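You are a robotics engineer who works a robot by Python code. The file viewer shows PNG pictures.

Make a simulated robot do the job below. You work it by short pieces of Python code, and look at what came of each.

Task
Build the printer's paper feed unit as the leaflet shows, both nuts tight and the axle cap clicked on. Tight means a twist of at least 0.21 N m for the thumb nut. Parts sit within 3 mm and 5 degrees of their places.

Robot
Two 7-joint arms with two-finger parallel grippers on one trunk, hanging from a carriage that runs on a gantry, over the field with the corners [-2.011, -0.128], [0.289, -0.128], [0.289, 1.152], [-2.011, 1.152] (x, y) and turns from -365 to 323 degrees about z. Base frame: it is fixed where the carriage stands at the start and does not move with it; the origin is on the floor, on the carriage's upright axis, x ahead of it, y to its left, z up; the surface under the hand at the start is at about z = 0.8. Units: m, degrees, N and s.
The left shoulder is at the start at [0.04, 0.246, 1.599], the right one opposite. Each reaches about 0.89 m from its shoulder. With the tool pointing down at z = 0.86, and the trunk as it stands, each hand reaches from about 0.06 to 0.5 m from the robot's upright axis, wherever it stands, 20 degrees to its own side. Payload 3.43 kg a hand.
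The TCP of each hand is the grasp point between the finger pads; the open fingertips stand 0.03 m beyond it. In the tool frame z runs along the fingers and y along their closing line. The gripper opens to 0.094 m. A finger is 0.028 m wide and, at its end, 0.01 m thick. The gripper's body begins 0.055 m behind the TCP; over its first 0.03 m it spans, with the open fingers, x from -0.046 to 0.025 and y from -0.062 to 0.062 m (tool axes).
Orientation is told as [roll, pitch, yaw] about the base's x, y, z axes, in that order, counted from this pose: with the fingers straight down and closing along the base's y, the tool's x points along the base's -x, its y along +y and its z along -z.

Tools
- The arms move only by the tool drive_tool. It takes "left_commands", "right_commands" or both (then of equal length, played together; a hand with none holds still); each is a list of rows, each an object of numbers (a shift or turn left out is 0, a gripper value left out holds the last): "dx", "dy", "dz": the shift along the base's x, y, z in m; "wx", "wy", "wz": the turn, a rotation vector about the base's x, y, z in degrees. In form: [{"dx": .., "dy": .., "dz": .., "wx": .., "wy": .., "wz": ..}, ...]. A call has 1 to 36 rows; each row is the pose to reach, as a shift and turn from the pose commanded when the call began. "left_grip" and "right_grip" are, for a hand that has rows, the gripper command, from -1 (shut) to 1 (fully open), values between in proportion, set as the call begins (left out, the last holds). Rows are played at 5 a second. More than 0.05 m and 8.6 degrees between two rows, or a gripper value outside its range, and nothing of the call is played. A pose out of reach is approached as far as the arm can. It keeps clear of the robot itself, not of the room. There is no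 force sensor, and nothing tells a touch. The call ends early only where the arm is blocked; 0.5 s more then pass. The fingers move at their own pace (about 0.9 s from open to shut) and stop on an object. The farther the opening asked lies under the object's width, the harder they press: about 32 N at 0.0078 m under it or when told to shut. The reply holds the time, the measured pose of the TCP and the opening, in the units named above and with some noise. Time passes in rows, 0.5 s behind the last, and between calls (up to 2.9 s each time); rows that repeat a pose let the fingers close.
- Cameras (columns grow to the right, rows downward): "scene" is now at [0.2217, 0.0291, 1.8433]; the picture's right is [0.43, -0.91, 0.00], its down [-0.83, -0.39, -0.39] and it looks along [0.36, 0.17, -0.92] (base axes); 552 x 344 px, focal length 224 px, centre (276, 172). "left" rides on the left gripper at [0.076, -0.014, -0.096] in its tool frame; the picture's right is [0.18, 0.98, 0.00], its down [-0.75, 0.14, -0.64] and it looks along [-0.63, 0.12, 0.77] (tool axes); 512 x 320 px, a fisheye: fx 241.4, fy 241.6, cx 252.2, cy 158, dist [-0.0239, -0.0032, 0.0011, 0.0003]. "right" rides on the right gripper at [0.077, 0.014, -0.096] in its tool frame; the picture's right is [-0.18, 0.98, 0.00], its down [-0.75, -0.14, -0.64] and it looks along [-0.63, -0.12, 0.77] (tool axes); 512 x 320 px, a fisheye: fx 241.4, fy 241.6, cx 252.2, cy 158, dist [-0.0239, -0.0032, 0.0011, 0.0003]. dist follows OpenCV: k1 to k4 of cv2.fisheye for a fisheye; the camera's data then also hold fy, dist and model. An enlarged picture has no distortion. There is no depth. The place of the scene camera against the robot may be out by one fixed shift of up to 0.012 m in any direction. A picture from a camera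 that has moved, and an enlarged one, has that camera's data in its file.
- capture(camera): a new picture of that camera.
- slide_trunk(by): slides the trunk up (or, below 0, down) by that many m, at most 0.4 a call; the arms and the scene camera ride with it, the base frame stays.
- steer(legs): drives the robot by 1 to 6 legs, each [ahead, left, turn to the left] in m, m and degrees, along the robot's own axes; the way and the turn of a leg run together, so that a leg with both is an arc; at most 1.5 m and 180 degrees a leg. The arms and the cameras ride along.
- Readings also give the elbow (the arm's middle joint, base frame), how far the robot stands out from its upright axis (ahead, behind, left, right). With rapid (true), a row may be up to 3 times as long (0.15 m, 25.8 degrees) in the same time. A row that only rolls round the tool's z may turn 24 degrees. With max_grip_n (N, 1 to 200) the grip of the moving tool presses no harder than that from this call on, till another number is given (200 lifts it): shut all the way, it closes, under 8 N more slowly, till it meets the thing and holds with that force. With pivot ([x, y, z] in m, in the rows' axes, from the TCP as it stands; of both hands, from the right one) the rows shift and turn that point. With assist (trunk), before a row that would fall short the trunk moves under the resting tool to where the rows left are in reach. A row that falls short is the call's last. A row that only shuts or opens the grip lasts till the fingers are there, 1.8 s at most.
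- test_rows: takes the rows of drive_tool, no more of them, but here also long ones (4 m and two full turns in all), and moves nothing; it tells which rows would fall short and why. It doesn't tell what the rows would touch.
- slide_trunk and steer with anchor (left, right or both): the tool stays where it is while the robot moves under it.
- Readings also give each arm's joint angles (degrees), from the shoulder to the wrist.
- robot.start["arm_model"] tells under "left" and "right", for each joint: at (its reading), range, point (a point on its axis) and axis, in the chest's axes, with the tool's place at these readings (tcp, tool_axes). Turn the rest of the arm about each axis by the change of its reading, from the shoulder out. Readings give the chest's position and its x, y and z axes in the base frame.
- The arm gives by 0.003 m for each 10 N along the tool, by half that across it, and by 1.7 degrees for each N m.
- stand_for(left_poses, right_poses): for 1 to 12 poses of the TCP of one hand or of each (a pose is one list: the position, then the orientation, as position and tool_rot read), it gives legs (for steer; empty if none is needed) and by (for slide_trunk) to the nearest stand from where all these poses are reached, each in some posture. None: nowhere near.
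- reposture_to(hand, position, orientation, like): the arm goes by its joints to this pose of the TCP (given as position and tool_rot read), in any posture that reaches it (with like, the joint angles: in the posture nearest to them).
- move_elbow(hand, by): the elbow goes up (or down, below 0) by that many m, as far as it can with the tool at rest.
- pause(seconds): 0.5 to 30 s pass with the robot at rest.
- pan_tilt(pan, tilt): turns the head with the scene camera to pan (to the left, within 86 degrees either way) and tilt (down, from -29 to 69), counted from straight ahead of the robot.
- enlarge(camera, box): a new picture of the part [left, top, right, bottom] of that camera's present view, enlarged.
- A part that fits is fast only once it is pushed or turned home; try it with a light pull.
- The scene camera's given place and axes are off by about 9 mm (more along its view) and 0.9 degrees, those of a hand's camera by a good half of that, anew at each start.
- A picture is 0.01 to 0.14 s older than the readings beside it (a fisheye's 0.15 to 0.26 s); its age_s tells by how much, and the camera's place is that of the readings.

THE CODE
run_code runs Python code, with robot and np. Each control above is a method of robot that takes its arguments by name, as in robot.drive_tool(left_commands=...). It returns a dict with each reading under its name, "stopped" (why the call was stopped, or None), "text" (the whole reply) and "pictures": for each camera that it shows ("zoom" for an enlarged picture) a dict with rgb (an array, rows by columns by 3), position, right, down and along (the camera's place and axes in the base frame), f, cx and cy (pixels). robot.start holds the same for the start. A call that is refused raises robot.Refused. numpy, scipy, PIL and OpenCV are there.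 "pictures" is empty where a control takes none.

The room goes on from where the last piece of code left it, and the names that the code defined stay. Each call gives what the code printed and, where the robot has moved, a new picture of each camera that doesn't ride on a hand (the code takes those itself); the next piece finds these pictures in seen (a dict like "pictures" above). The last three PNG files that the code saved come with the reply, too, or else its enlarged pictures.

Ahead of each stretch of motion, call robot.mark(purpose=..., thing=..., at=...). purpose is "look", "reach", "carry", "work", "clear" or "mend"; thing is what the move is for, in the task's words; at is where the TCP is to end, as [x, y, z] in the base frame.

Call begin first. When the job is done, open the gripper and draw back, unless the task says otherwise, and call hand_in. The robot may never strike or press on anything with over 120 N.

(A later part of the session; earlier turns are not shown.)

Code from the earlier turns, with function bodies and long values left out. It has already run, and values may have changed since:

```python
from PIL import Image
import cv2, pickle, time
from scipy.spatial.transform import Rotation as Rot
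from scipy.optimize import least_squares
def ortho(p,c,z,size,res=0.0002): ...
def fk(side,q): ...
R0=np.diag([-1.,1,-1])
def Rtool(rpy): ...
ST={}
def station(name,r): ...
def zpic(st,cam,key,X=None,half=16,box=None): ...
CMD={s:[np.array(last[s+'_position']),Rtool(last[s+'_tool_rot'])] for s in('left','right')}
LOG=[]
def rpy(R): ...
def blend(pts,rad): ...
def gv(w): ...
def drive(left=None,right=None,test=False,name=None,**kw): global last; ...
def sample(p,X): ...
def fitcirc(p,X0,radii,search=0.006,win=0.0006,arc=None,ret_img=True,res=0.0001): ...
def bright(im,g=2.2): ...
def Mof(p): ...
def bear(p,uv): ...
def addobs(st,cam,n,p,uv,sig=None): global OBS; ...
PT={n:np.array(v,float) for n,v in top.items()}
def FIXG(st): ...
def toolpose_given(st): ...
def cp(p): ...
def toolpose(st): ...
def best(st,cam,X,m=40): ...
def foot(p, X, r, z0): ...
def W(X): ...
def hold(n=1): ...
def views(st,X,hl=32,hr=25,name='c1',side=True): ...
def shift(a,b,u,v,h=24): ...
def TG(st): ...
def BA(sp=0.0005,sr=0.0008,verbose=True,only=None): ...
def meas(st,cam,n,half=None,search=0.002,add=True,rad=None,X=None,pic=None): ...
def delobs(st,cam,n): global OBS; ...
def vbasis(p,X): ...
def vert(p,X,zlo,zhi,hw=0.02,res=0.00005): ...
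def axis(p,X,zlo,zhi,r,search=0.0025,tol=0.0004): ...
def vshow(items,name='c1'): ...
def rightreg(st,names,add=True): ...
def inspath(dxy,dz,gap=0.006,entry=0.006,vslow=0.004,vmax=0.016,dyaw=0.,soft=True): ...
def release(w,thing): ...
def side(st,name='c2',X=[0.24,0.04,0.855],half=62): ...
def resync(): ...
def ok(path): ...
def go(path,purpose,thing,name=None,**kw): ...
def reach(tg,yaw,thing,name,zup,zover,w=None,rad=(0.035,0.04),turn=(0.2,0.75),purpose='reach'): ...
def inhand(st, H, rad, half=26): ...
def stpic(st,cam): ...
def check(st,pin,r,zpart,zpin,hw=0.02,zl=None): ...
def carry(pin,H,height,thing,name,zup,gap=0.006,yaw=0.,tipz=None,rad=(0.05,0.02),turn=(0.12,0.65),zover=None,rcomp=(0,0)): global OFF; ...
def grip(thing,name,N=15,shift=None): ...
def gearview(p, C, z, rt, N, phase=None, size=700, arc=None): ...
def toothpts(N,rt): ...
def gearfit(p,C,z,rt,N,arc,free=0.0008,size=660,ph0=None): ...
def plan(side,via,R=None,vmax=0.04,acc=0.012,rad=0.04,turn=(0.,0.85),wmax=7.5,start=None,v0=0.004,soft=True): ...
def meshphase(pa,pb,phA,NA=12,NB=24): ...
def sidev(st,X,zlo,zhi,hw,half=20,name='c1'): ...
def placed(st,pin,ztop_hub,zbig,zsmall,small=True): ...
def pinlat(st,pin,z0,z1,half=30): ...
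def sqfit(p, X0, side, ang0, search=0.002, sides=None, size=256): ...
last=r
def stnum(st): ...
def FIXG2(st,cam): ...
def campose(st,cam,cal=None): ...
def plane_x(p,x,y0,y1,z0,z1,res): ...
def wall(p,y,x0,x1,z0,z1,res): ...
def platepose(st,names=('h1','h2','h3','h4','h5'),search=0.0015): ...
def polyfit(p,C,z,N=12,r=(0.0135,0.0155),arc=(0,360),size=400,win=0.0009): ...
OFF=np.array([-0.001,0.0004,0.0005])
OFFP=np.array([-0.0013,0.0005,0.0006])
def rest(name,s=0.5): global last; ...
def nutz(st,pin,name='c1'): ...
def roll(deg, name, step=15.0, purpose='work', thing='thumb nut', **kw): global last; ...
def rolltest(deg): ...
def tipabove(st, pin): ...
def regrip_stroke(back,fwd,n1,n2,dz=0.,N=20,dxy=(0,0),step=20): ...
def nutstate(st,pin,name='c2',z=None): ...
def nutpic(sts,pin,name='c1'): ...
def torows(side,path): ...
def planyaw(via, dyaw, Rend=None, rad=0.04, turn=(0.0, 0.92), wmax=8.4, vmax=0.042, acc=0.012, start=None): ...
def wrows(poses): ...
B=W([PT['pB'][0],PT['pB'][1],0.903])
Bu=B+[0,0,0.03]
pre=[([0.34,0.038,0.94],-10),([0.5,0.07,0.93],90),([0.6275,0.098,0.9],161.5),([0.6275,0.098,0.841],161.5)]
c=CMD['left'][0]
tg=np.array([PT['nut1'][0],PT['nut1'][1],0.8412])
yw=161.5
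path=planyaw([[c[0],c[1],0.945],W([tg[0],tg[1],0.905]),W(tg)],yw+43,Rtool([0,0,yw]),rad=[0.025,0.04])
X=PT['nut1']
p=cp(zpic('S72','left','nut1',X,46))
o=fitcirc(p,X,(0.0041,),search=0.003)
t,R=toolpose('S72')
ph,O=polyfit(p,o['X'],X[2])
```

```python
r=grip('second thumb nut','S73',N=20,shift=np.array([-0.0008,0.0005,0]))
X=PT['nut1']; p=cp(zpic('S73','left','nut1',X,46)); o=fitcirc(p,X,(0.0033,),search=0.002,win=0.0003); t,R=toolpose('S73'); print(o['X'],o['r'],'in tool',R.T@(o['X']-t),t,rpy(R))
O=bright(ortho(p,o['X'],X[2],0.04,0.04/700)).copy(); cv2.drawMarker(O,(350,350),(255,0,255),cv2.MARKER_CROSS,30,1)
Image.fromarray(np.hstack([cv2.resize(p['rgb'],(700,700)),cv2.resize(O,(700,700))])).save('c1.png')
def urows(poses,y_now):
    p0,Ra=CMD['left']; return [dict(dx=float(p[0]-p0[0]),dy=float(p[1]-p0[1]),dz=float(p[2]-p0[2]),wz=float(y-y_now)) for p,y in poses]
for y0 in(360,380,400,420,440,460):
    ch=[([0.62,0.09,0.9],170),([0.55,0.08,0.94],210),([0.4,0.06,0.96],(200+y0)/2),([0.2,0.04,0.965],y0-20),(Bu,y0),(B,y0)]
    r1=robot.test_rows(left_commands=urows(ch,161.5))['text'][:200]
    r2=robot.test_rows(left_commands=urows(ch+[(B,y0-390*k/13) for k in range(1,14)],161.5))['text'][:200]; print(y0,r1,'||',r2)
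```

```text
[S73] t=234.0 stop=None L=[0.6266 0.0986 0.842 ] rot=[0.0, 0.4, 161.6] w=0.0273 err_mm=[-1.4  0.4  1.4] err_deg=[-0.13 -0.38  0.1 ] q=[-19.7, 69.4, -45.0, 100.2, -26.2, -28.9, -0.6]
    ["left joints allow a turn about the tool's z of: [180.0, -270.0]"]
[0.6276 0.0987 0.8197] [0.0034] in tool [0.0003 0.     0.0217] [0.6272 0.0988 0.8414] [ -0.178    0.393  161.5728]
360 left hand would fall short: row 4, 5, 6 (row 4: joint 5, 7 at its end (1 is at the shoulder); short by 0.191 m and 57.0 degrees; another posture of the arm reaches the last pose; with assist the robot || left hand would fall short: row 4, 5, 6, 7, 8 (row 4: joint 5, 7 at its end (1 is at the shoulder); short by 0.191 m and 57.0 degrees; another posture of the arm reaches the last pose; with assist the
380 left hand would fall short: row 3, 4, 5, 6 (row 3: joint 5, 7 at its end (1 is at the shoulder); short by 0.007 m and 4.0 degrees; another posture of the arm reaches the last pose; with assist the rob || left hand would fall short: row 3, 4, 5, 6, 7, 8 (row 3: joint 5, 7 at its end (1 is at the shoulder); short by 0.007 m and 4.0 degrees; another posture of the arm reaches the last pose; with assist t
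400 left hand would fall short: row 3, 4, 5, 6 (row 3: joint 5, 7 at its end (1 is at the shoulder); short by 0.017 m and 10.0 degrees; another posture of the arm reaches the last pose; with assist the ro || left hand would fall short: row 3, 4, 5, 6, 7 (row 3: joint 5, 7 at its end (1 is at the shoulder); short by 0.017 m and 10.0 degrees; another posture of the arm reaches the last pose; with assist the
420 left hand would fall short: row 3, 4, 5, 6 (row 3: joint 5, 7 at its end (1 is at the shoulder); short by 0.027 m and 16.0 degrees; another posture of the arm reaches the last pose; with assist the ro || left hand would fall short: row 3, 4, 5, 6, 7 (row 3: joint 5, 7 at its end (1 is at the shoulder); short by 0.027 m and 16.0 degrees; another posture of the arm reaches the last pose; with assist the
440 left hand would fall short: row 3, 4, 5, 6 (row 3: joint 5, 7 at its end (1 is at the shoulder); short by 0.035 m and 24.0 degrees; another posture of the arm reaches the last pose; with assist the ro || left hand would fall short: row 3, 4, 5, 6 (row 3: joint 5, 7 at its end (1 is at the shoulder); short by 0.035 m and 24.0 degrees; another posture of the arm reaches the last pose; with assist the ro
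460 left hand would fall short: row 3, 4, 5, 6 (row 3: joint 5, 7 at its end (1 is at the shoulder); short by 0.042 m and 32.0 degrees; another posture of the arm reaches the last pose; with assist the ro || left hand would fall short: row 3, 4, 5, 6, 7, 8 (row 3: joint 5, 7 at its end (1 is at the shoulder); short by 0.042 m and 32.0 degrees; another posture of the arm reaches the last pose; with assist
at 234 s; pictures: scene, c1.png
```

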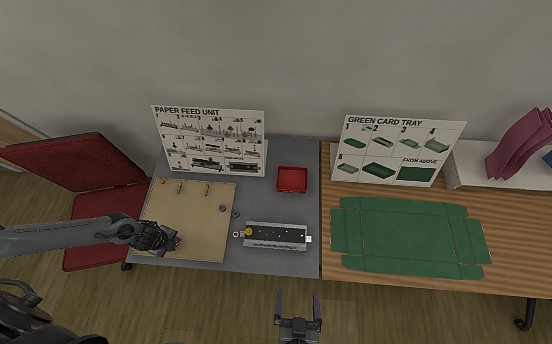

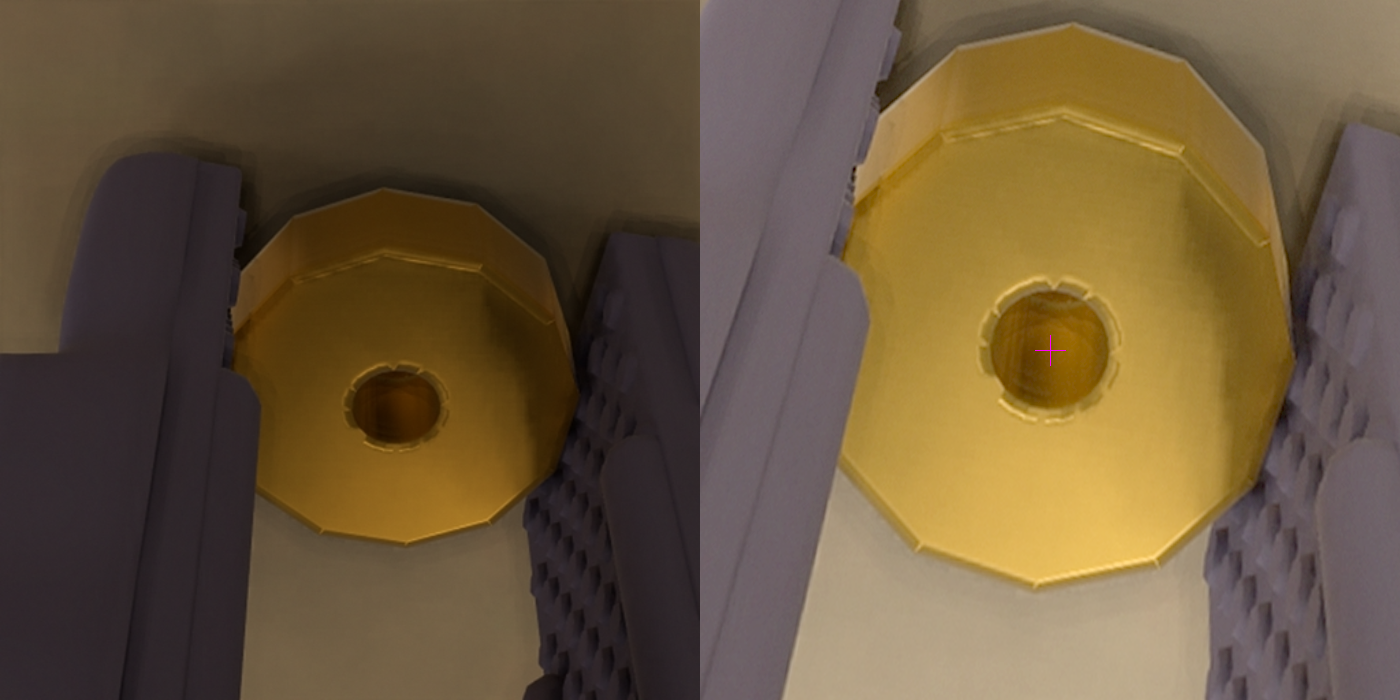

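```python
for l in LOG[-48:-12]:
    rd=l['read']; print(l['name'],rd['left_position'],rd['left_tool_rot'][2],rd['left_joint angles'])
print([(j['range']) for j in robot.start['arm_model']['left']['joints']] if 'joints' in robot.start['arm_model']['left'] else robot.start['arm_model']['left'])
```

```text
None [0.2737, 0.0453, 0.8788] -6.3 [-1.9, -0.2, -35.9, 97.9, -12.9, -96.6, 132.6]
None [0.2746, 0.046, 0.8786] -5.9 [-2.0, -0.1, -36.1, 98.0, -12.6, -96.6, 133.0]
S26 [0.7593, -0.0787, 0.8555] -0.3 [13.8, 8.5, 31.6, 73.0, -14.4, -88.9, 71.7]
S27 [0.7592, -0.0786, 0.8553] 0.3 [13.8, 8.4, 31.6, 73.0, -14.1, -88.9, 72.0]
S28 [0.2492, 0.0323, 0.9223] -0.2 [1.0, -4.2, -36.6, 99.5, -12.8, -103.0, 139.2]
S29 [0.2497, 0.0315, 0.8831] 0.5 [1.4, -2.6, -37.8, 93.9, -11.6, -96.6, 139.9]
None [0.2497, 0.0315, 0.8831] 0.5 [1.4, -2.7, -37.8, 93.9, -11.6, -96.7, 139.9]
S30 [0.6676, 0.0424, 0.8467] -3.6 [-8.2, -5.6, 30.7, 101.2, -15.8, -91.2, 71.2]
S31 [0.6676, 0.0425, 0.8467] -4.0 [-8.2, -5.6, 30.8, 101.2, -15.9, -91.3, 70.9]
S32 [0.2247, 0.0444, 0.9132] -6.2 [1.4, -5.7, -38.8, 96.5, -16.4, -101.6, 139.1]
S33 [0.225, 0.0443, 0.8837] -6.2 [2.0, -4.4, -39.8, 92.1, -15.6, -96.8, 139.4]
None [0.225, 0.0443, 0.8837] -6.2 [2.0, -4.4, -39.8, 92.1, -15.6, -96.8, 139.4]
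S34 [0.5987, -0.061, 0.8557] -24.4 [4.1, -0.1, 17.9, 88.3, -28.4, -92.5, 76.4]
S35 [0.5985, -0.0606, 0.8557] -24.4 [4.0, 0.0, 17.8, 88.3, -28.4, -92.4, 76.4]
S36 [0.1997, 0.0311, 0.9662] -3.5 [5.7, -9.1, -41.8, 98.1, -9.1, -108.5, 137.8]
S37 [0.1998, 0.0321, 0.9011] -3.5 [5.4, -6.8, -43.1, 90.0, -7.9, -98.5, 138.0]
None [0.2004, 0.0335, 0.901] -3.5 [5.4, -6.8, -43.2, 90.0, -7.9, -98.5, 138.1]
S38 [0.4645, -0.1112, 0.8578] 0.2 [10.7, -1.2, -4.5, 80.4, -10.7, -90.9, 105.7]
S39 [0.4646, -0.1112, 0.8577] 0.2 [10.7, -1.2, -4.5, 80.4, -10.7, -90.9, 105.7]
S41 [0.1439, 0.0387, 0.9375] 0.2 [2.2, -1.4, -39.1, 90.5, 8.4, -93.0, 141.2]
S42 [0.1434, 0.0372, 0.8749] 0.2 [2.8, -3.7, -37.4, 78.3, 8.6, -82.7, 139.5]
None [0.1432, 0.037, 0.8751] 0.2 [2.8, -3.7, -37.4, 78.4, 8.6, -82.7, 139.4]
S43 [0.6787, -0.0116, 0.8564] 0.0 [-5.0, -7.5, 55.6, 89.4, -1.6, -80.3, 56.0]
S44 [0.6788, -0.0118, 0.8567] 0.0 [-5.0, -7.5, 55.6, 89.4, -1.5, -80.3, 55.9]
S45 [0.3381, 0.0383, 0.9379] 0.2 [-20.2, 6.7, -16.9, 112.7, 12.6, -91.7, 116.0]
S46 [0.3384, 0.0378, 0.8763] 0.2 [-19.3, 3.2, -14.4, 101.5, 12.1, -82.0, 113.1]
None [0.3383, 0.0378, 0.8764] 0.2 [-19.3, 3.2, -14.4, 101.5, 12.1, -82.0, 113.1]
S47 [0.6097, -0.1286, 0.8449] 0.0 [3.4, 3.4, 37.6, 73.0, -4.2, -77.7, 76.8]
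S48 [0.6099, -0.1288, 0.8451] -0.2 [3.4, 3.5, 37.6, 73.0, -4.3, -77.7, 76.5]
S49 [0.243, 0.0379, 0.9454] 0.3 [-8.7, 6.0, -30.6, 104.9, 9.7, -94.3, 132.1]
S50 [0.2425, 0.0399, 0.925] -0.3 [-8.9, 5.4, -30.1, 101.5, 9.6, -91.0, 131.0]
S51 [0.2406, 0.038, 0.891] -0.2 [-8.7, 3.9, -29.1, 95.3, 9.6, -85.4, 129.9]
None [0.2422, 0.038, 0.8902] 0.3 [-8.8, 3.9, -29.1, 95.1, 9.9, -85.3, 130.1]
S52 [0.5381, -0.0163, 0.8419] -12.4 [-15.4, -6.2, 29.7, 93.4, -11.6, -76.6, 78.9]
S53 [0.5376, -0.0165, 0.8419] -12.4 [-15.4, -6.2, 29.6, 93.4, -11.5, -76.6, 78.9]
S54 [0.339, 0.0373, 0.9211] 35.3 [-19.8, 6.2, -17.1, 109.6, 14.4, -89.1, 149.3]
{'at': [7.14, 0.36, -1.6, 93.08, 3.15, -100.21, -1.55], 'range': [[-66.0, 170.0], [-23.0, 147.0], [-147.0, 147.0], [2.0, 144.0], [-84.0, 84.0], [-115.0, 115.0], [-172.0, 172.0]], 'point': [[0.04, 0.1732, 0.0], [0.04, 0.2462, 0.0], [0.0526, 0.2468, -0.1008], [0.1131, 0.2475, -0.3323], [0.3971, 0.2396, -0.3129], [0.474, 0.2417, -0.299], [0.474, 0.2417, -0.354]], 'axis': [[0.0, -1.0, 0.0], [0.9923, 0.0, 0.1242], [-0.1242, -0.0063, 0.9922], [-0.0269, -0.9996, -0.0098], [-0.1774, -0.0048, 0.9841], [0.0272, -0.9996, 0.0], [-0.0001, 0.0, 1.0]], 'slides': [False, False, False, False, False, False, False], 'tcp': [0.474, 0.2417, -0.489], 'tool_axes': [[-1.0, -0.0001, -0.0001], [-0.0001, 1.0, 0.0], [0.0001, 0.0, -1.0]]}
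at 234 s; pictures: none, as the robot has not moved
```

```python
H=np.array([0.0003,0.,0.0217]); NH=0.0128
c=CMD['left'][0]
def tgB(y,gap=0.006): return PT['pB']+[0,0,gap]-Rtool([0,0,y])@(H+[0,0,NH])
res={}
for y0 in(300,330,360,380,400):
  for turn in((0.05,0.92),(0.25,0.95),(0.1,0.7)):
    tg=tgB(y0)
    path=planyaw([[c[0],c[1],0.93],[0.40,0.06,0.965],W([tg[0],tg[1],0.965]),W(tg)],y0-161.5,Rtool([0,0,y0]),rad=[0.05,0.05,0.02],turn=turn)
    if len(path)>36: idx=np.round(np.linspace(0,len(path)-1,36)).astype(int); pp=[path[i] for i in idx]
    else: pp=path
    r=robot.test_rows(left_commands=torows('left',pp))['text']; print(y0,turn,len(path),r[:170])
```

```text
300 (0.05, 0.92) 22 left hand would fall short: row 15, 16, 17, 18, 19, 20, 21, 22 (row 15: joint 5, 7 at its end (1 is at the shoulder); short by 0.006 m and 2.0 degrees; another posture of
300 (0.25, 0.95) 25 left hand would fall short: row 23 (row 23: joint 5, 7 at its end (1 is at the shoulder); short by 0.002 m and 7.0 degrees; another posture of the arm reaches the last po
300 (0.1, 0.7) 30 left hand would fall short: row 17, 18, 19, 20, 21, 22, 23, 24, 25, 26, 27, 28, 29, 30 (row 17: joint 5, 7 at its end (1 is at the shoulder); short by 0.03 m and 8.0 degr
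330 (0.05, 0.92) 25 left hand would fall short: row 15, 16, 17, 18, 19, 20, 21, 22, 23, 24, 25 (row 15: joint 5, 7 at its end (1 is at the shoulder); short by 0.034 m and 8.0 degrees; anothe
330 (0.25, 0.95) 31 left hand would fall short: row 21, 22, 23, 24, 25, 26, 27, 28, 29, 30, 31 (row 21: joint 5, 7 at its end (1 is at the shoulder); short by 0.01 m and 4.0 degrees; another
330 (0.1, 0.7) 36 left hand would fall short: row 18, 19, 20, 21, 22, 23, 24, 25, 26, 27, 28, 29, 30, 31, 32, 33, 34, 35, 36 (row 18: joint 5, 7 at its end (1 is at the shoulder); short by
360 (0.05, 0.92) 29 left hand would fall short: row 15, 16, 17, 18, 19, 20, 21, 22, 23, 24, 25, 26, 27, 28, 29 (row 15: joint 5, 7 at its end (1 is at the shoulder); short by 0.011 m and 3.0
360 (0.25, 0.95) 36 left hand would fall short: row 22, 23, 24, 25, 26, 27, 28, 29, 30, 31, 32, 33, 34, 35, 36 (row 22: joint 5, 7 at its end (1 is at the shoulder); short by 0.009 m and 3.0
360 (0.1, 0.7) 42 left hand would fall short: row 16, 17, 18, 19, 20, 21, 22, 23, 24, 25, 26, 27, 28, 29, 30, 31, 32, 33, 34, 35, 36 (row 16: joint 5, 7 at its end (1 is at the shoulder); 
380 (0.05, 0.92) 32 left hand would fall short: row 16, 17, 18, 19, 20, 21, 22, 23, 24, 25, 26, 27, 28, 29, 30, 31, 32 (row 16: joint 5, 7 at its end (1 is at the shoulder); short by 0.025 m
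380 (0.25, 0.95) 40 left hand would fall short: row 21, 22, 23, 24, 25, 26, 27, 28, 29, 30, 31, 32, 33, 34, 35, 36 (row 21: joint 5, 7 at its end (1 is at the shoulder); short by 0.005 m and
380 (0.1, 0.7) 46 left hand would fall short: row 16, 17, 18, 19, 20, 21, 22, 23, 24, 25, 26, 27, 28, 29, 30, 31, 32, 33, 34, 35, 36 (row 16: joint 5, 7 at its end (1 is at the shoulder); 
400 (0.05, 0.92) 35 left hand would fall short: row 16, 17, 18, 19, 20, 21, 22, 23, 24, 25, 26, 27, 28, 29, 30, 31, 32, 33, 34, 35 (row 16: joint 5, 7 at its end (1 is at the shoulder); shor
400 (0.25, 0.95) 43 left hand would fall short: row 20, 21, 22, 23, 24, 25, 26, 27, 28, 29, 30, 31, 32, 33, 34, 35, 36 (row 20: joint 5, 7 at its end (1 is at the shoulder); short by 0.011 m
400 (0.1, 0.7) 51 left hand would fall short: row 15, 16, 17, 18, 19, 20, 21, 22, 23, 24, 25, 26, 27, 28, 29, 30, 31, 32, 33, 34 (row 15: joint 5, 7 at its end (1 is at the shoulder); shor
at 234 s; pictures: scene
```

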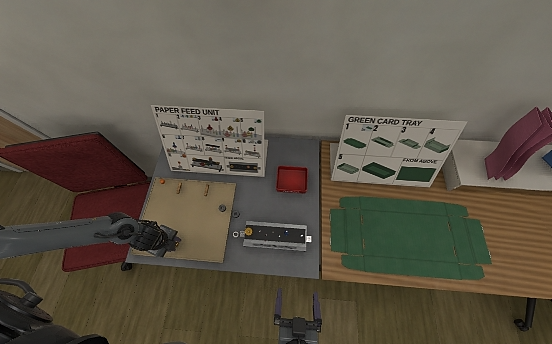

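```python
AM=robot.start['arm_model']['left']; print({k:v for k,v in last.items() if 'chest' in k or 'elbow' in k})
def chest(r):
    ks=[k for k in r if 'chest' in k]; return ks
print(chest(last))
```

```text
{'left_elbow': [0.789, 0.175, 1.3395], 'right_elbow': [-0.0523, 0.6259, 1.2119], 'chest position': [0.2729, 0.3812, 1.4767], 'chest axes': [[-0.3465, -0.938, 0.0], [0.938, -0.3465, 0.0], [0.0, 0.0, 1.0]]}
['chest position', 'chest axes']
at 234 s; pictures: none, as the robot has not moved
```

```python
def FK(q,r=None):
    r=r or last; Cp=np.array(r['chest position']); CA=np.array(r['chest axes']).T
    Rm=np.eye(3); tm=np.zeros(3); pts=[]
    for i in range(7):
        a=np.array(AM['axis'][i]); p_=np.array(AM['point'][i]); Ri=Rot.from_rotvec(a/np.linalg.norm(a)*np.radians(q[i]-AM['at'][i])).as_matrix()
        pts.append(Cp+CA@(Rm@p_+tm)); tm=tm+Rm@(p_-Ri@p_); Rm=Rm@Ri
    return Cp+CA@(Rm@np.array(AM['tcp'])+tm), CA@Rm@np.array(AM['tool_axes']).T, np.array(pts)
q=np.array(last['left_joint angles']); t,R,pts=FK(q); print(t,rpy(R),pts[3],last['left_position'],last['left_tool_rot'])
def IK(p,R,q0,wq=1e-3):
    lo,hi=np.array(AM['range']).T
    def f(q): t,R_,_=FK(q); return np.r_[(t-p)*1000,np.degrees(Rot.from_matrix(R_@R.T).as_rotvec())*5,(q-q0)*wq*10]
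    s=least_squares(f,np.clip(q0,lo+.1,hi-.1),bounds=(lo,hi)); return s.x,np.abs(s.fun[:6]).max()
for zs,ze in((0.93,0.98),(0.97,0.98),(1.0,1.0)):
    q1,e1=IK(np.array([0.60,0.09,zs]),Rtool([0,0,161.5]),q)
    q2,e2=IK(np.array([0.144,0.038,ze]),Rtool([0,0,20]),np.array([2,-1,-39,95,20,-95,150.]))
    print(zs,ze,q1.round(1),q2.round(1),e1,e2)
    for u in np.linspace(0,1,9):
        t,R,pts=FK(q1+(q2-q1)*u); print('  ',round(u,2),t.round(3),'tilt',round(np.degrees(np.arccos(-R[2,2])),1),'yaw',rpy(R)[2].round(0),'elbow',pts[3].round(2))
```

```text
[0.6272 0.0986 0.8405] [ -0.1896   0.309  161.5207] [0.7893 0.1758 1.3375] [0.6266, 0.0986, 0.842] [0.0, 0.4, 161.6]
0.93 0.98 [-19.4  81.8 -42.6 118.1 -33.1 -32.1  14.1] [   4.8    0.2  -43.8   96.1   20.4 -100.   153.8] 0.0007811005627855749 0.00024877163710617815
code121:18: RuntimeWarning: invalid value encountered in arccos
  t,R,pts=FK(q1+(q2-q1)*u); print('  ',round(u,2),t.round(3),'tilt',round(np.degrees(np.arccos(-R[2,2])),1),'yaw',rpy(R)[2].round(0),'elbow',pts[3].round(2))
   0.0 [0.6  0.09 0.93] tilt nan yaw 161.0 elbow [0.8  0.14 1.4 ]
   0.12 [0.544 0.056 0.907] tilt 8.9 yaw -172.0 elbow [0.79 0.16 1.35]
   0.25 [0.49  0.026 0.894] tilt 15.6 yaw -145.0 elbow [0.77 0.18 1.3 ]
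   0.38 [0.438 0.004 0.89 ] tilt 19.6 yaw -117.0 elbow [0.73 0.19 1.25]
   0.5 [ 0.384 -0.01   0.892] tilt 20.9 yaw -87.0 elbow [0.69 0.2  1.21]
   0.62 [ 0.329 -0.013  0.901] tilt 19.3 yaw -57.0 elbow [0.64 0.2  1.17]
   0.75 [ 0.271 -0.006  0.917] tilt 15.1 yaw -29.0 elbow [0.58 0.21 1.15]
   0.88 [0.208 0.011 0.943] tilt 8.5 yaw -4.0 elbow [0.52 0.21 1.14]
   1.0 [0.144 0.038 0.98 ] tilt nan yaw 20.0 elbow [0.45 0.22 1.14]
0.97 0.98 [-18.3  89.3 -43.4 125.  -33.5 -30.9  20.1] [   4.8    0.2  -43.8   96.1   20.4 -100.   153.8] 0.0010883634341540827 0.00024877163710617815
   0.0 [0.6  0.09 0.97] tilt nan yaw 161.0 elbow [0.8  0.13 1.45]
   0.12 [0.546 0.052 0.942] tilt 9.9 yaw -173.0 elbow [0.8  0.15 1.38]
   0.25 [0.493 0.019 0.925] tilt 17.4 yaw -146.0 elbow [0.78 0.16 1.32]
   0.38 [ 0.443 -0.006  0.916] tilt 21.9 yaw -117.0 elbow [0.75 0.18 1.27]
   0.5 [ 0.391 -0.02   0.912] tilt 23.2 yaw -86.0 elbow [0.7  0.19 1.22]
   0.62 [ 0.337 -0.023  0.915] tilt 21.4 yaw -56.0 elbow [0.65 0.2  1.18]
   0.75 [ 0.277 -0.014  0.925] tilt 16.7 yaw -28.0 elbow [0.59 0.2  1.16]
   0.88 [0.213 0.007 0.946] tilt 9.4 yaw -4.0 elbow [0.52 0.21 1.14]
   1.0 [0.144 0.038 0.98 ] tilt nan yaw 20.0 elbow [0.45 0.22 1.14]
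1.0 1.0 [-16.6  95.1 -44.5 129.9 -33.5 -29.6  24.1] [   5.7    0.7  -44.4   98.9   20.1 -103.2  154.8] 0.0012996793536945717 0.00029858300413761825
   0.0 [0.6  0.09 1.  ] tilt nan yaw 161.0 elbow [0.8  0.12 1.48]
   0.12 [0.545 0.049 0.971] tilt 10.9 yaw -173.0 elbow [0.8  0.14 1.41]
   0.25 [0.492 0.013 0.953] tilt 19.1 yaw -146.0 elbow [0.79 0.15 1.35]
   0.38 [ 0.442 -0.014  0.942] tilt 24.1 yaw -117.0 elbow [0.76 0.17 1.29]
   0.5 [ 0.391 -0.029  0.938] tilt 25.6 yaw -85.0 elbow [0.71 0.18 1.23]
   0.62 [ 0.338 -0.032  0.938] tilt 23.6 yaw -55.0 elbow [0.66 0.19 1.19]
   0.75 [ 0.279 -0.021  0.947] tilt 18.3 yaw -28.0 elbow [0.59 0.2  1.16]
   0.88 [0.213 0.003 0.966] tilt 10.3 yaw -3.0 elbow [0.53 0.2  1.14]
   1.0 [0.144 0.038 1.   ] tilt nan yaw 20.0 elbow [0.45 0.21 1.14]
at 234 s; pictures: none, as the robot has not moved
```

```python
robot.mark(purpose='carry',thing='second thumb nut',at=[float(x) for x in CMD['left'][0]+OFF])
r=robot.move_elbow(hand='left',by=-0.22); last=r; print(r['text'])
station('S74',r); ST['S74']['cmd']={k:[CMD[k][0].copy(),CMD[k][1].copy()] for k in CMD}
X=PT['nut1']; p=cp(zpic('S74','left','nut1',X,46)); o=fitcirc(p,X,(0.0033,),search=0.002,win=0.0003); t,R=toolpose('S74'); print(o['X'],o['r'],'in tool',R.T@(o['X']-t),t,rpy(R), CMD['left'][0])
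Image.fromarray(cv2.resize(p['rgb'],(700,700))).save('c1.png')
```

```text
time: 236.8
left_position: [0.627, 0.0984, 0.8422]
left_tool_rot: [0.0, 0.3, 161.6]
left_gripper_width: 0.0273
left_joint angles: [-30.4, -3.4, 41.5, 98.4, -45.8, -66.0, -83.4]
left_elbow: [0.5452, 0.4003, 1.1741]
left hand out of reach, approached as far as the arm can: row 1
right_position: [0.1607, 0.2394, 0.9807]
right_tool_rot: [0.1, -55.2, -90.3]
right_gripper_width: 0.0939
right_joint angles: [-33.1, 30.3, -65.1, 116.4, 50.5, -12.0, -1.7]
right_elbow: [-0.0545, 0.6277, 1.2125]
trunk travel left (down, up): [-0.63, 0.151]
robot x, y, heading: [0.2744, 0.3816, -110.1]
stands out: [0.275, 0.194, 0.533, 0.468]
chest position: [0.2725, 0.3812, 1.4763]
chest axes: [[-0.3465, -0.938, 0.0001], [0.938, -0.3465, -0.0004], [0.0004, 0.0, 1.0]]
head pan, tilt: [25.2, 66.8]
[0.6269 0.0982 0.8197] [0.0034] in tool [0.0003 0.0001 0.0217] [0.6265 0.0983 0.8414] [ -0.1392   0.2158 161.5399] [0.628  0.0982 0.8406]
at 237 s; pictures: scene, c1.png
```

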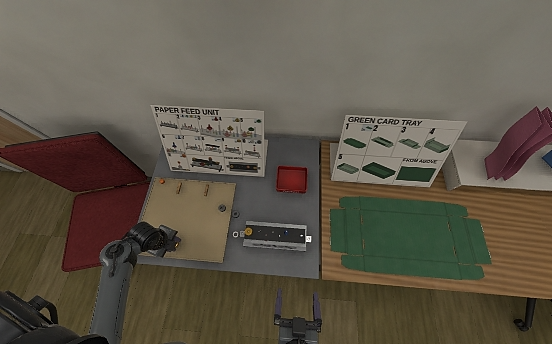

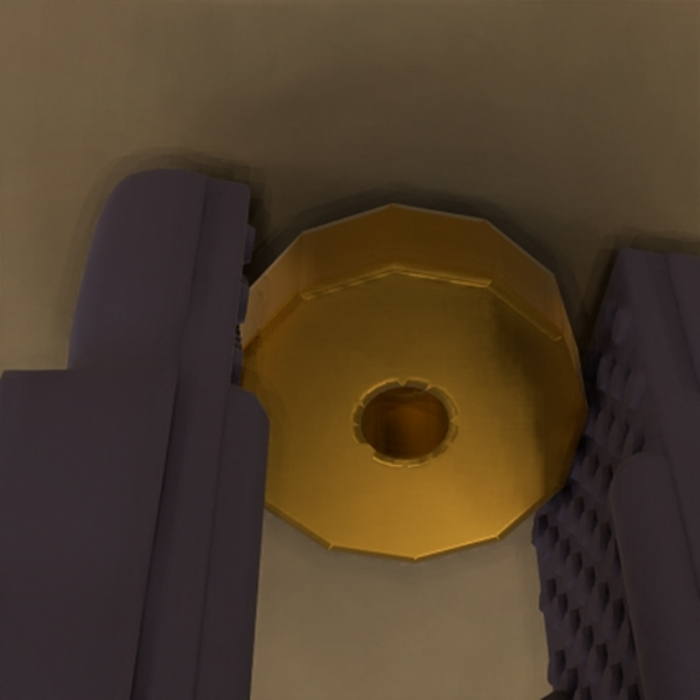

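```python
c=CMD['left'][0]
for y0 in(360,380,400,420,440):
    tg=tgB(y0)
    path=planyaw([[c[0],c[1],0.93],[0.40,0.06,0.965],W([tg[0],tg[1],0.965]),W(tg)],y0-161.5,Rtool([0,0,y0]),rad=[0.05,0.05,0.02],turn=(0.04,0.95))
    idx=np.round(np.linspace(0,len(path)-1,min(36,len(path)))).astype(int); pp=[path[i] for i in idx]
    r1=robot.test_rows(left_commands=torows('left',pp))['text']
    idx=np.round(np.linspace(0,len(path)-1,14)).astype(int); rows=torows('left',[path[i] for i in idx]); e=dict(rows[-1]); e['dz']-=0.02; rows.append(dict(e))
    for k in range(1,21): f=dict(e); f['wz']=e['wz']-420*k/20; rows.append(f)
    r2=robot.test_rows(left_commands=rows)['text']
    print(y0,len(path),r1[:150],'||',r2[:170])
```

```text
360 28 left hand would fall short: row 15, 16, 17, 18, 19, 20, 21, 22, 23, 24, 25, 26, 27, 28 (row 15: joint 5, 7 at its end (1 is at the shoulder); short by || left hand would fall short: row 8, 9, 10, 11, 12, 13, 14, 15, 16, 17 (row 8: joint 5, 7 at its end (1 is at the shoulder); short by 0.054 m and 14.0 degrees; another post
380 31 left hand would fall short: row 16, 17, 18, 19, 20, 21, 22, 23, 24, 25, 26, 27, 28, 29, 30, 31 (row 16: joint 5, 7 at its end (1 is at the shoulder);  || left hand would fall short: row 8, 9, 10, 11, 12, 13, 14, 15, 16, 17, 18 (row 8: joint 5, 7 at its end (1 is at the shoulder); short by 0.06 m and 16.0 degrees; another p
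400 34 left hand would fall short: row 16, 17, 18, 19, 20, 21, 22, 23, 24, 25, 26, 27, 28, 29, 30, 31, 32, 33, 34 (row 16: joint 5, 7 at its end (1 is at the || left hand would fall short: row 7, 8, 9, 10, 11, 12, 13, 14, 15, 16, 17 (row 7: joint 5, 7 at its end (1 is at the shoulder); short by 0.014 m and 4.0 degrees; another po
420 36 left hand would fall short: row 16, 17, 18, 19, 20, 21, 22, 23, 24, 25, 26, 27, 28, 29, 30, 31, 32, 33, 34, 35, 36 (row 16: joint 5, 7 at its end (1 i || left hand would fall short: row 7, 8, 9, 10, 11, 12, 13, 14, 15, 16 (row 7: joint 5, 7 at its end (1 is at the shoulder); short by 0.034 m and 11.0 degrees; another postu
440 39 left hand would fall short: row 16, 17, 18, 19, 20, 21, 22, 23, 24, 25, 26, 27, 28, 29, 30, 31, 32, 33, 34, 35 (row 16: joint 5, 7 at its end (1 is at || left hand would fall short: row 7, 8, 9, 10, 11, 12, 13, 14, 15 (row 7: joint 5, 7 at its end (1 is at the shoulder); short by 0.063 m and 23.0 degrees; another posture o
at 237 s; pictures: scene
```

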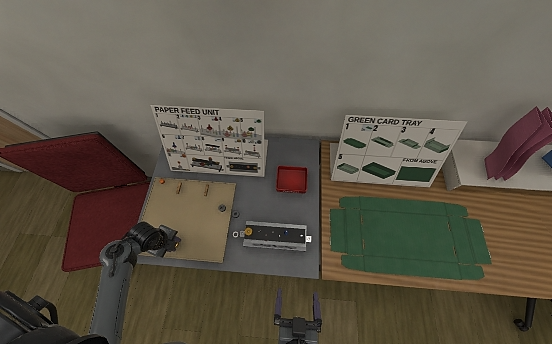

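```python
for P in ([0.60,0.09,0.87],[0.55,0.085,0.88],[0.50,0.075,0.89],[0.45,0.065,0.90],[0.45,0.065,0.92]):
    ch=[([c[0],c[1],0.86],165),(P,200)]+[(P,y) for y in range(215,381,15)]
    print(P,robot.test_rows(left_commands=urows(ch,161.5))['text'][:140])
for z in(0.899,0.903,0.906,0.915,0.925):
    Bz=np.array([B[0],B[1],z])
    ch=[([c[0],c[1],0.93],161.5),([0.4,0.06,0.965],161.5),([B[0],B[1],0.965],161.5),(Bz,161.5)]+[(Bz,y) for y in range(175,461,15)]
    print(z,robot.test_rows(left_commands=urows(ch,161.5))['text'][:190])
    ch=[([c[0],c[1],0.93],161.5),([0.4,0.06,0.965],161.5),([B[0],B[1],0.965],161.5),(Bz,161.5)]+[(Bz,y) for y in range(150,-121,-15)]
    print('   cw',robot.test_rows(left_commands=urows(ch,161.5))['text'][:190])
```

```text
[0.6, 0.09, 0.87] every row is in reach
[0.55, 0.085, 0.88] every row is in reach
[0.5, 0.075, 0.89] every row is in reach
[0.45, 0.065, 0.9] every row is in reach
[0.45, 0.065, 0.92] every row is in reach
0.899 left hand would fall short: row 23, 24 (row 23: the arm would meet the robot's body; short by 0.0 m and 13.0 degrees; another posture of the arm reaches the last pose; with assist the robot 
   cw left hand would fall short: row 23 (row 23: joint 3, 7 at its end (1 is at the shoulder); short by 0.001 m and 11.0 degrees; another posture of the arm reaches the last pose; with assist the
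0.903 left hand would fall short: row 23, 24 (row 23: the arm would meet the robot's body; short by 0.0 m and 10.0 degrees; another posture of the arm reaches the last pose; with assist the robot 
   cw left hand would fall short: row 23 (row 23: joint 3, 7 at its end (1 is at the shoulder); short by 0.002 m and 10.0 degrees; another posture of the arm reaches the last pose; with assist the
0.906 left hand would fall short: row 23, 24 (row 23: the arm would meet the robot's body; short by 0.0 m and 8.0 degrees; another posture of the arm reaches the last pose; with assist the robot l
   cw left hand would fall short: row 23 (row 23: joint 3, 7 at its end (1 is at the shoulder); short by 0.002 m and 9.0 degrees; another posture of the arm reaches the last pose; with assist the 
0.915 left hand would fall short: row 23, 24 (row 23: the arm would meet the robot's body; short by 0.0 m and 4.0 degrees; another posture of the arm reaches the last pose; with assist the robot l
   cw left hand would fall short: row 23 (row 23: joint 3, 7 at its end (1 is at the shoulder); short by 0.001 m and 8.0 degrees; another posture of the arm reaches the last pose; with assist the 
0.925 left hand would fall short: row 13, 14, 24 (row 13: joint 5, 7 at its end (1 is at the shoulder); short by 0.002 m and 8.0 degrees; another posture of the arm reaches the last pose; with ass
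   cw left hand would fall short: row 23 (row 23: joint 3, 7 at its end (1 is at the shoulder); short by 0.001 m and 7.0 degrees; another posture of the arm reaches the last pose; with assist the
at 237 s; pictures: scene
```

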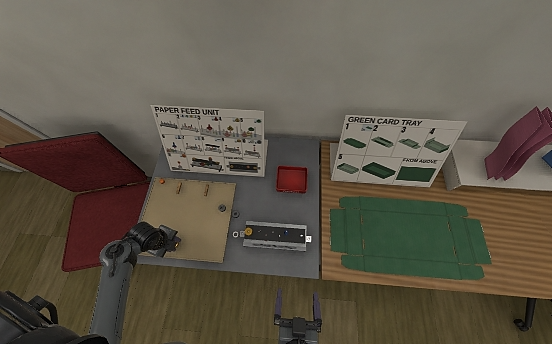

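```python
def planslow(via,dyaw,Rend,rad,s_slow,n_slow,wmax=8.4,vmax=0.042,acc=0.012,tend=0.95):
    p0,Ra=CMD['left']; P=blend([p0]+list(via),rad); s=np.r_[0,np.cumsum(np.linalg.norm(np.diff(P,axis=0),axis=1))]; L=s[-1]
    g=L*(1-np.linspace(1,0,2500)**3); vs=s_slow/n_slow
    v=np.minimum(np.minimum(vmax,np.sqrt(vs**2+2*0.5*acc*np.maximum(0,g-s_slow))),np.minimum(np.sqrt(0.004**2+2*acc*g),np.sqrt(0.003**2+2*0.6*acc*(L-g)))); v=np.minimum(v,0.00005+1.1*(L-g))
    t=np.r_[0,np.cumsum(np.diff(g)/(0.5*(v[1:]+v[:-1])))]; N=int(np.ceil(t[-1]))
    x=np.linspace(0,1,400); sp=np.clip(np.minimum(x/0.05+0.2,(1-x)/0.09+0.05),0,1); U=np.r_[0,np.cumsum(sp[1:]+sp[:-1])]; U/=U[-1]
    while True:
        k=np.arange(1,N+1)/N; u=np.interp((k-0.02)/(tend-0.02),x,U)
        if np.max(np.diff(np.r_[0,u]))*abs(dyaw)<=wmax: break
        N+=1
    rest_=Rot.from_matrix(Rend@(Rot.from_euler('z',dyaw,degrees=True).as_matrix()@Ra).T).as_rotvec(); ss=np.interp(k*t[-1],t,g)
    return [(np.array([np.interp(a,s,P[:,j]) for j in range(3)]),Rot.from_rotvec(rest_*w).as_matrix()@Rot.from_euler('z',dyaw*w,degrees=True).as_matrix()@Ra) for a,w in zip(ss,u)]
OFF=OFFP.copy(); y0=395; tg=tgB(y0); c=CMD['left'][0]
path=planslow([[c[0],c[1],0.875],[0.45,0.07,0.91],[0.30,0.05,0.968],W([tg[0],tg[1],0.968]),W(tg)],y0-161.5,Rtool([0,0,y0]),[0.02,0.04,0.04,0.02],0.20,17)
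print(len(path)); 
for P,R in path[::2]: print(P.round(3),rpy(R)[2].round(0))
if len(path)<=36 and ok(path):
    go(path,'carry','second thumb nut','S75'); rest('S76')
    d=check('S76','pB',0.007,(0.8886,0.8915),(0.870,0.879),hw=0.026,zl=(0.868,0.876))
```

```text
34
[0.628 0.098 0.85 ] 162.0
[0.622 0.097 0.872] 176.0
[0.601 0.094 0.88 ] -169.0
[0.578 0.09  0.885] -153.0
[0.556 0.087 0.889] -137.0
[0.533 0.083 0.894] -122.0
[0.51  0.08  0.898] -106.0
[0.488 0.076 0.903] -90.0
[0.465 0.072 0.908] -75.0
[0.434 0.068 0.917] -59.0
[0.383 0.061 0.936] -43.0
[0.31  0.052 0.962] -28.0
[0.227 0.044 0.968] -12.0
[0.159 0.039 0.967] 4.0
[0.146 0.038 0.933] 19.0
[0.146 0.038 0.923] 32.0
[0.146 0.038 0.922] 35.0
[S75] t=244.7 stop=None L=[0.1445 0.0377 0.9224] rot=[-0.2, 0.1, 35.2] w=0.0273 err_mm=[-1.  -0.3  0.1] err_deg=[-0.22 -0.03  0.2 ] q=[4.4, -4.1, -44.8, 83.9, 44.1, -90.1, 146.2]
    ["left joints allow a turn about the tool's z of: [360.0, -50.0]"]
[S76] t=245.2 L=[0.1445, 0.0378, 0.9223] rot=[-0.2, 0.0, 35.0] w=0.0273 err=[-1.  -0.2  0. ]
side: pin [-0.0002  0.0058] part [0.0022 0.0137]  left: pin [-0.0016  0.0056] part(pred) 0.00046
move by mm [3.15 6.68] | by readings [0.15 0.86] tool [0.144  0.0377 0.9225]
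at 245 s; pictures: scene, c1.png
```

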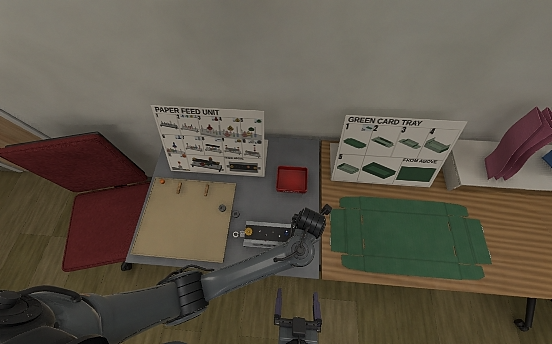

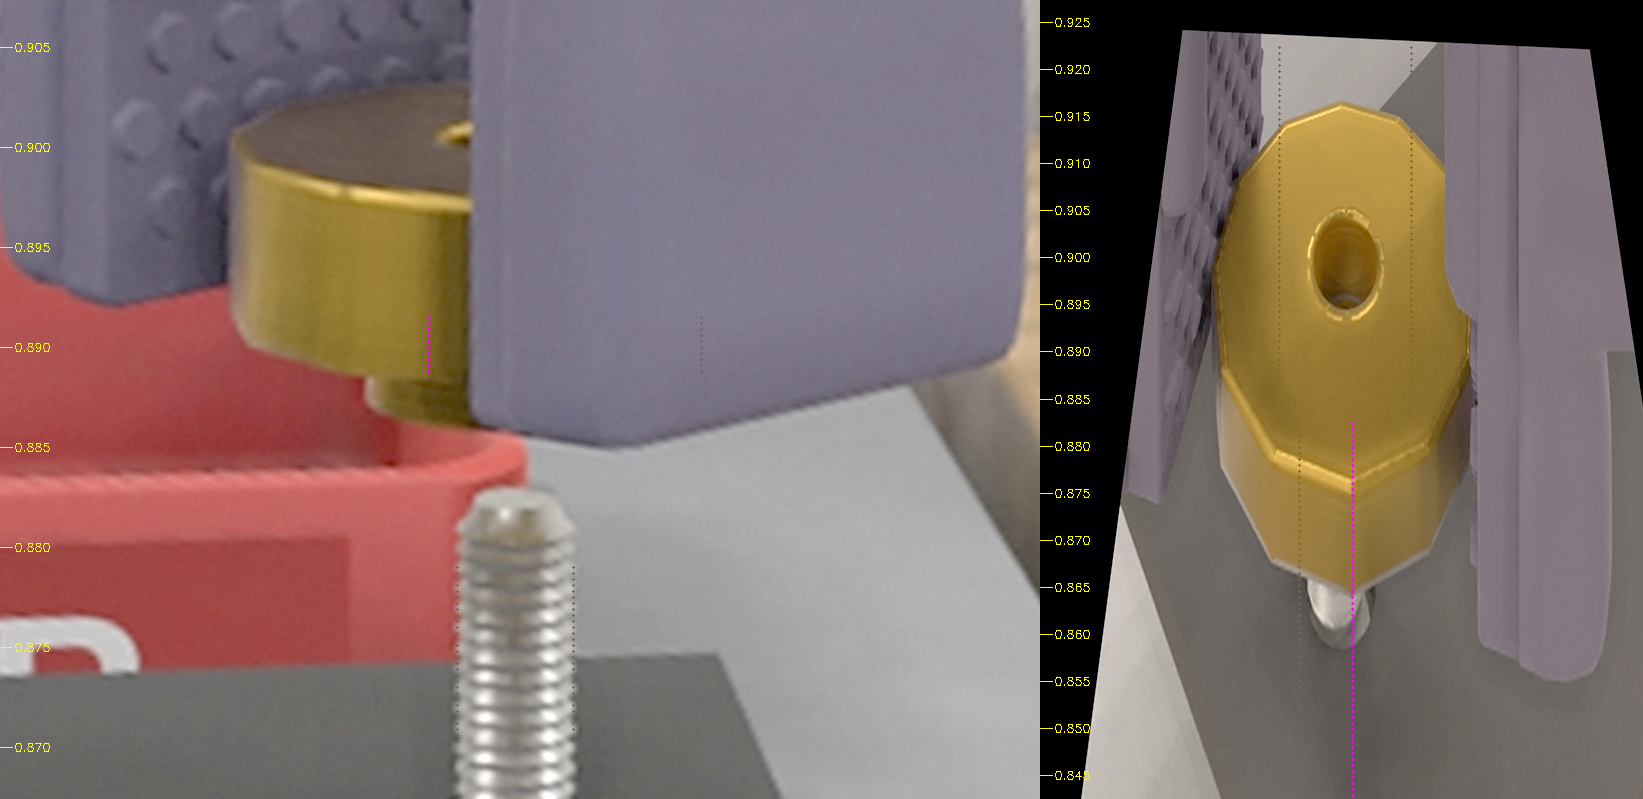

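```python
path=inspath((-0.00045,0.0007),-0.020,gap=0.006,entry=0.004,vslow=0.003,vmax=0.006)
r=go(path,'carry','second thumb nut','S77'); print(CMD['left'][0])
nutz('S77','pB')
```

```text
[S77] t=246.9 stop=None L=[0.1451 0.0388 0.9068] rot=[-0.2, -0.1, 35.0] w=0.0273 err_mm=[0.  0.1 4.5] err_deg=[-0.11 -0.2  -0.  ] q=[3.3, -6.0, -42.5, 80.9, 42.9, -86.5, 145.2]
    ["left joints allow a turn about the tool's z of: [360.0, -20.0]"]
[0.1451 0.0387 0.9023]
tool [0.1443 0.0383 0.9067] [-0.13  0.01 35.04]
at 247 s; pictures: scene, c1.png
```

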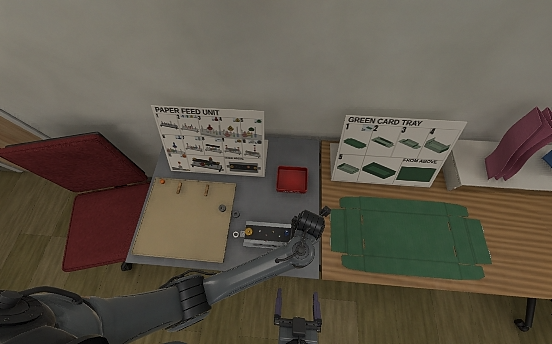

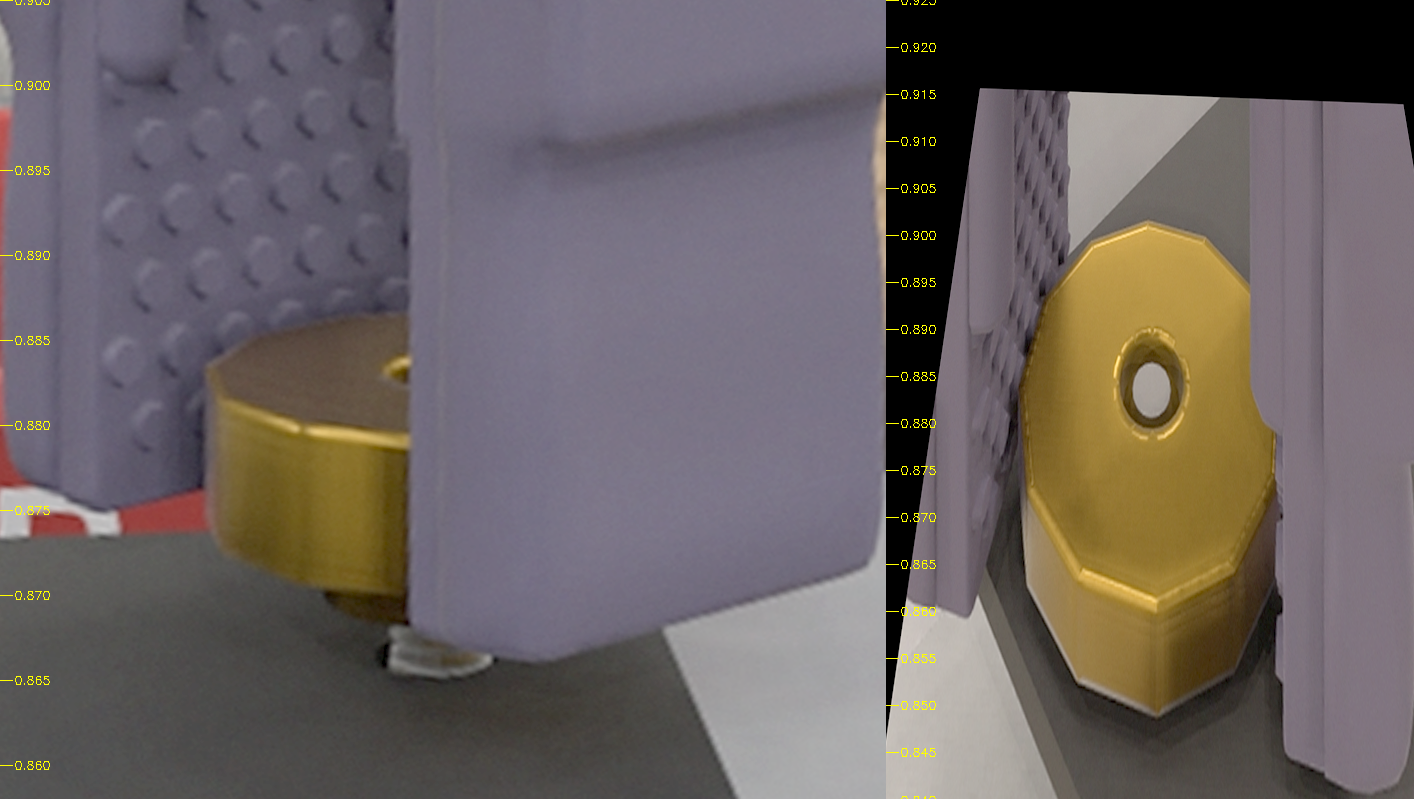

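```python
r=roll(390,'S78',step=18,thing='second thumb nut')
nutz('S78','pB','c2'); tipabove('S78','pB'); nutpic(['S77','S78'],'pB')
```

```text
[S78] rows=25 t=252.2 stop=None L=[0.1447, 0.0371, 0.9055] rot=[-0.2, 0.4, 5.1] w=0.0273 err_mm=[-0.4 -1.6  3.2] err_deg=[-0.23  0.38  0.1 ] q=[42.5, 9.2, -80.2, 73.5, -72.8, -44.2, -101.8]
    ["left joints allow a turn about the tool's z of: [110.0, -360.0]"]
tool [0.1447 0.0374 0.9043] [-0.    0.32  5.09]
tip above nut mm 1.09 [4.01] [7.79]
at 252 s; pictures: scene, c2.png, c1.png
```

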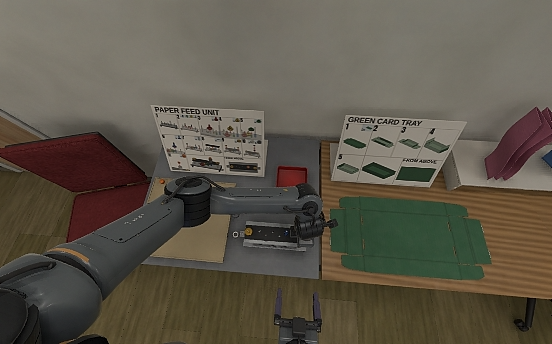

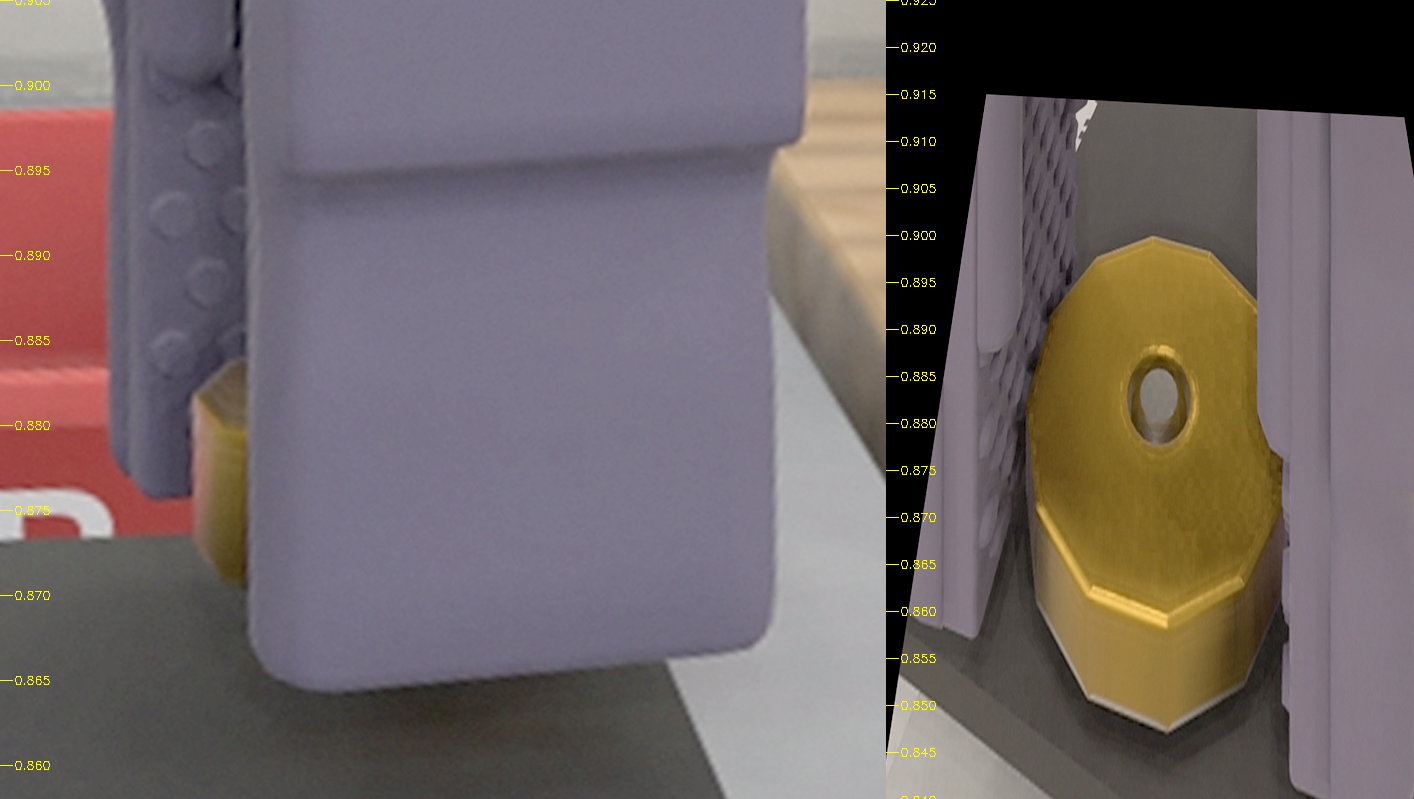

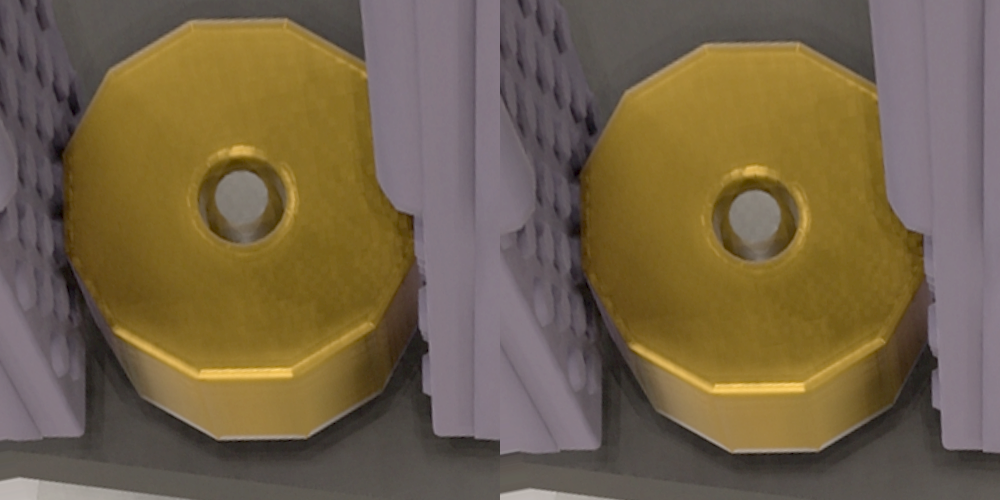

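```python
del ST['S77']['pics'][('left','v2')]
def regrip_stroke(back,fwd,n1,n2,dz=0.,N=20,dxy=(0,0),step=20,thing='second thumb nut'):
    P=(CMD['left'][0]+[dxy[0],dxy[1],dz],CMD['left'][1].copy())
    robot.mark(purpose='work',thing=thing,at=[float(x) for x in P[0]+OFF])
    drive([P],left_grip=gv(0.038)) if not (dz or any(dxy)) else drive(hold(1)+[P],left_grip=gv(0.038))
    roll(-back,n1,step=23,thing=thing)
    drive(hold(1),left_grip=-1,max_grip_n=N)
    return roll(fwd,n2,step=step,thing=thing)
r=regrip_stroke(382.5,390,'S79','S80',dz=-0.001)
nutz('S80','pB','c2'); tipabove('S80','pB'); nutpic(['S78','S80'],'pB')
```

```text
[None] t=253.2 stop=None L=[0.1446 0.0398 0.9028] rot=[-0.2, 0.4, 5.0] w=0.038 err_mm=[-0.5  1.1  1.5] err_deg=[-0.23  0.38  0.  ] q=[42.4, 9.2, -80.3, 73.3, -72.5, -44.2, -102.0]
    ["left joints allow a turn about the tool's z of: [110.0, -360.0]"]
[S79] rows=21 t=257.9 stop=None L=[0.1442, 0.0397, 0.9022] rot=[0.2, 0.0, 27.8] w=0.038 err_mm=[-0.9  1.   0.9] err_deg=[0.18 0.09 0.3 ] q=[2.6, -5.9, -41.3, 81.0, 39.0, -85.8, 140.6]
    ["left joints allow a turn about the tool's z of: [360.0, -30.0]"]
[None] t=259.0 stop=None L=[0.1442 0.0398 0.9022] rot=[-0.1, 0.3, 27.7] w=0.0252 err_mm=[-0.9  1.1  0.9] err_deg=[-0.23  0.22  0.2 ] q=[2.6, -5.7, -41.6, 81.1, 39.2, -85.7, 140.7]
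    ["left joints allow a turn about the tool's z of: [360.0, -30.0]"]
[S80] rows=23 t=264.0 stop=None L=[0.1446, 0.0377, 0.9018] rot=[0.1, 0.1, -2.2] w=0.0252 err_mm=[-0.5 -1.   0.5] err_deg=[0.1 0.1 0.3] q=[44.5, 9.1, -83.5, 73.1, -71.3, -41.6, -107.9]
    ["left joints allow a turn about the tool's z of: [100.0, -360.0]"]
tool [0.1454 0.0376 0.9009] [-0.    0.22 -2.33]
tip above nut mm 2.14 [4.] [7.78]
at 264 s; pictures: scene, c2.png, c1.png
```

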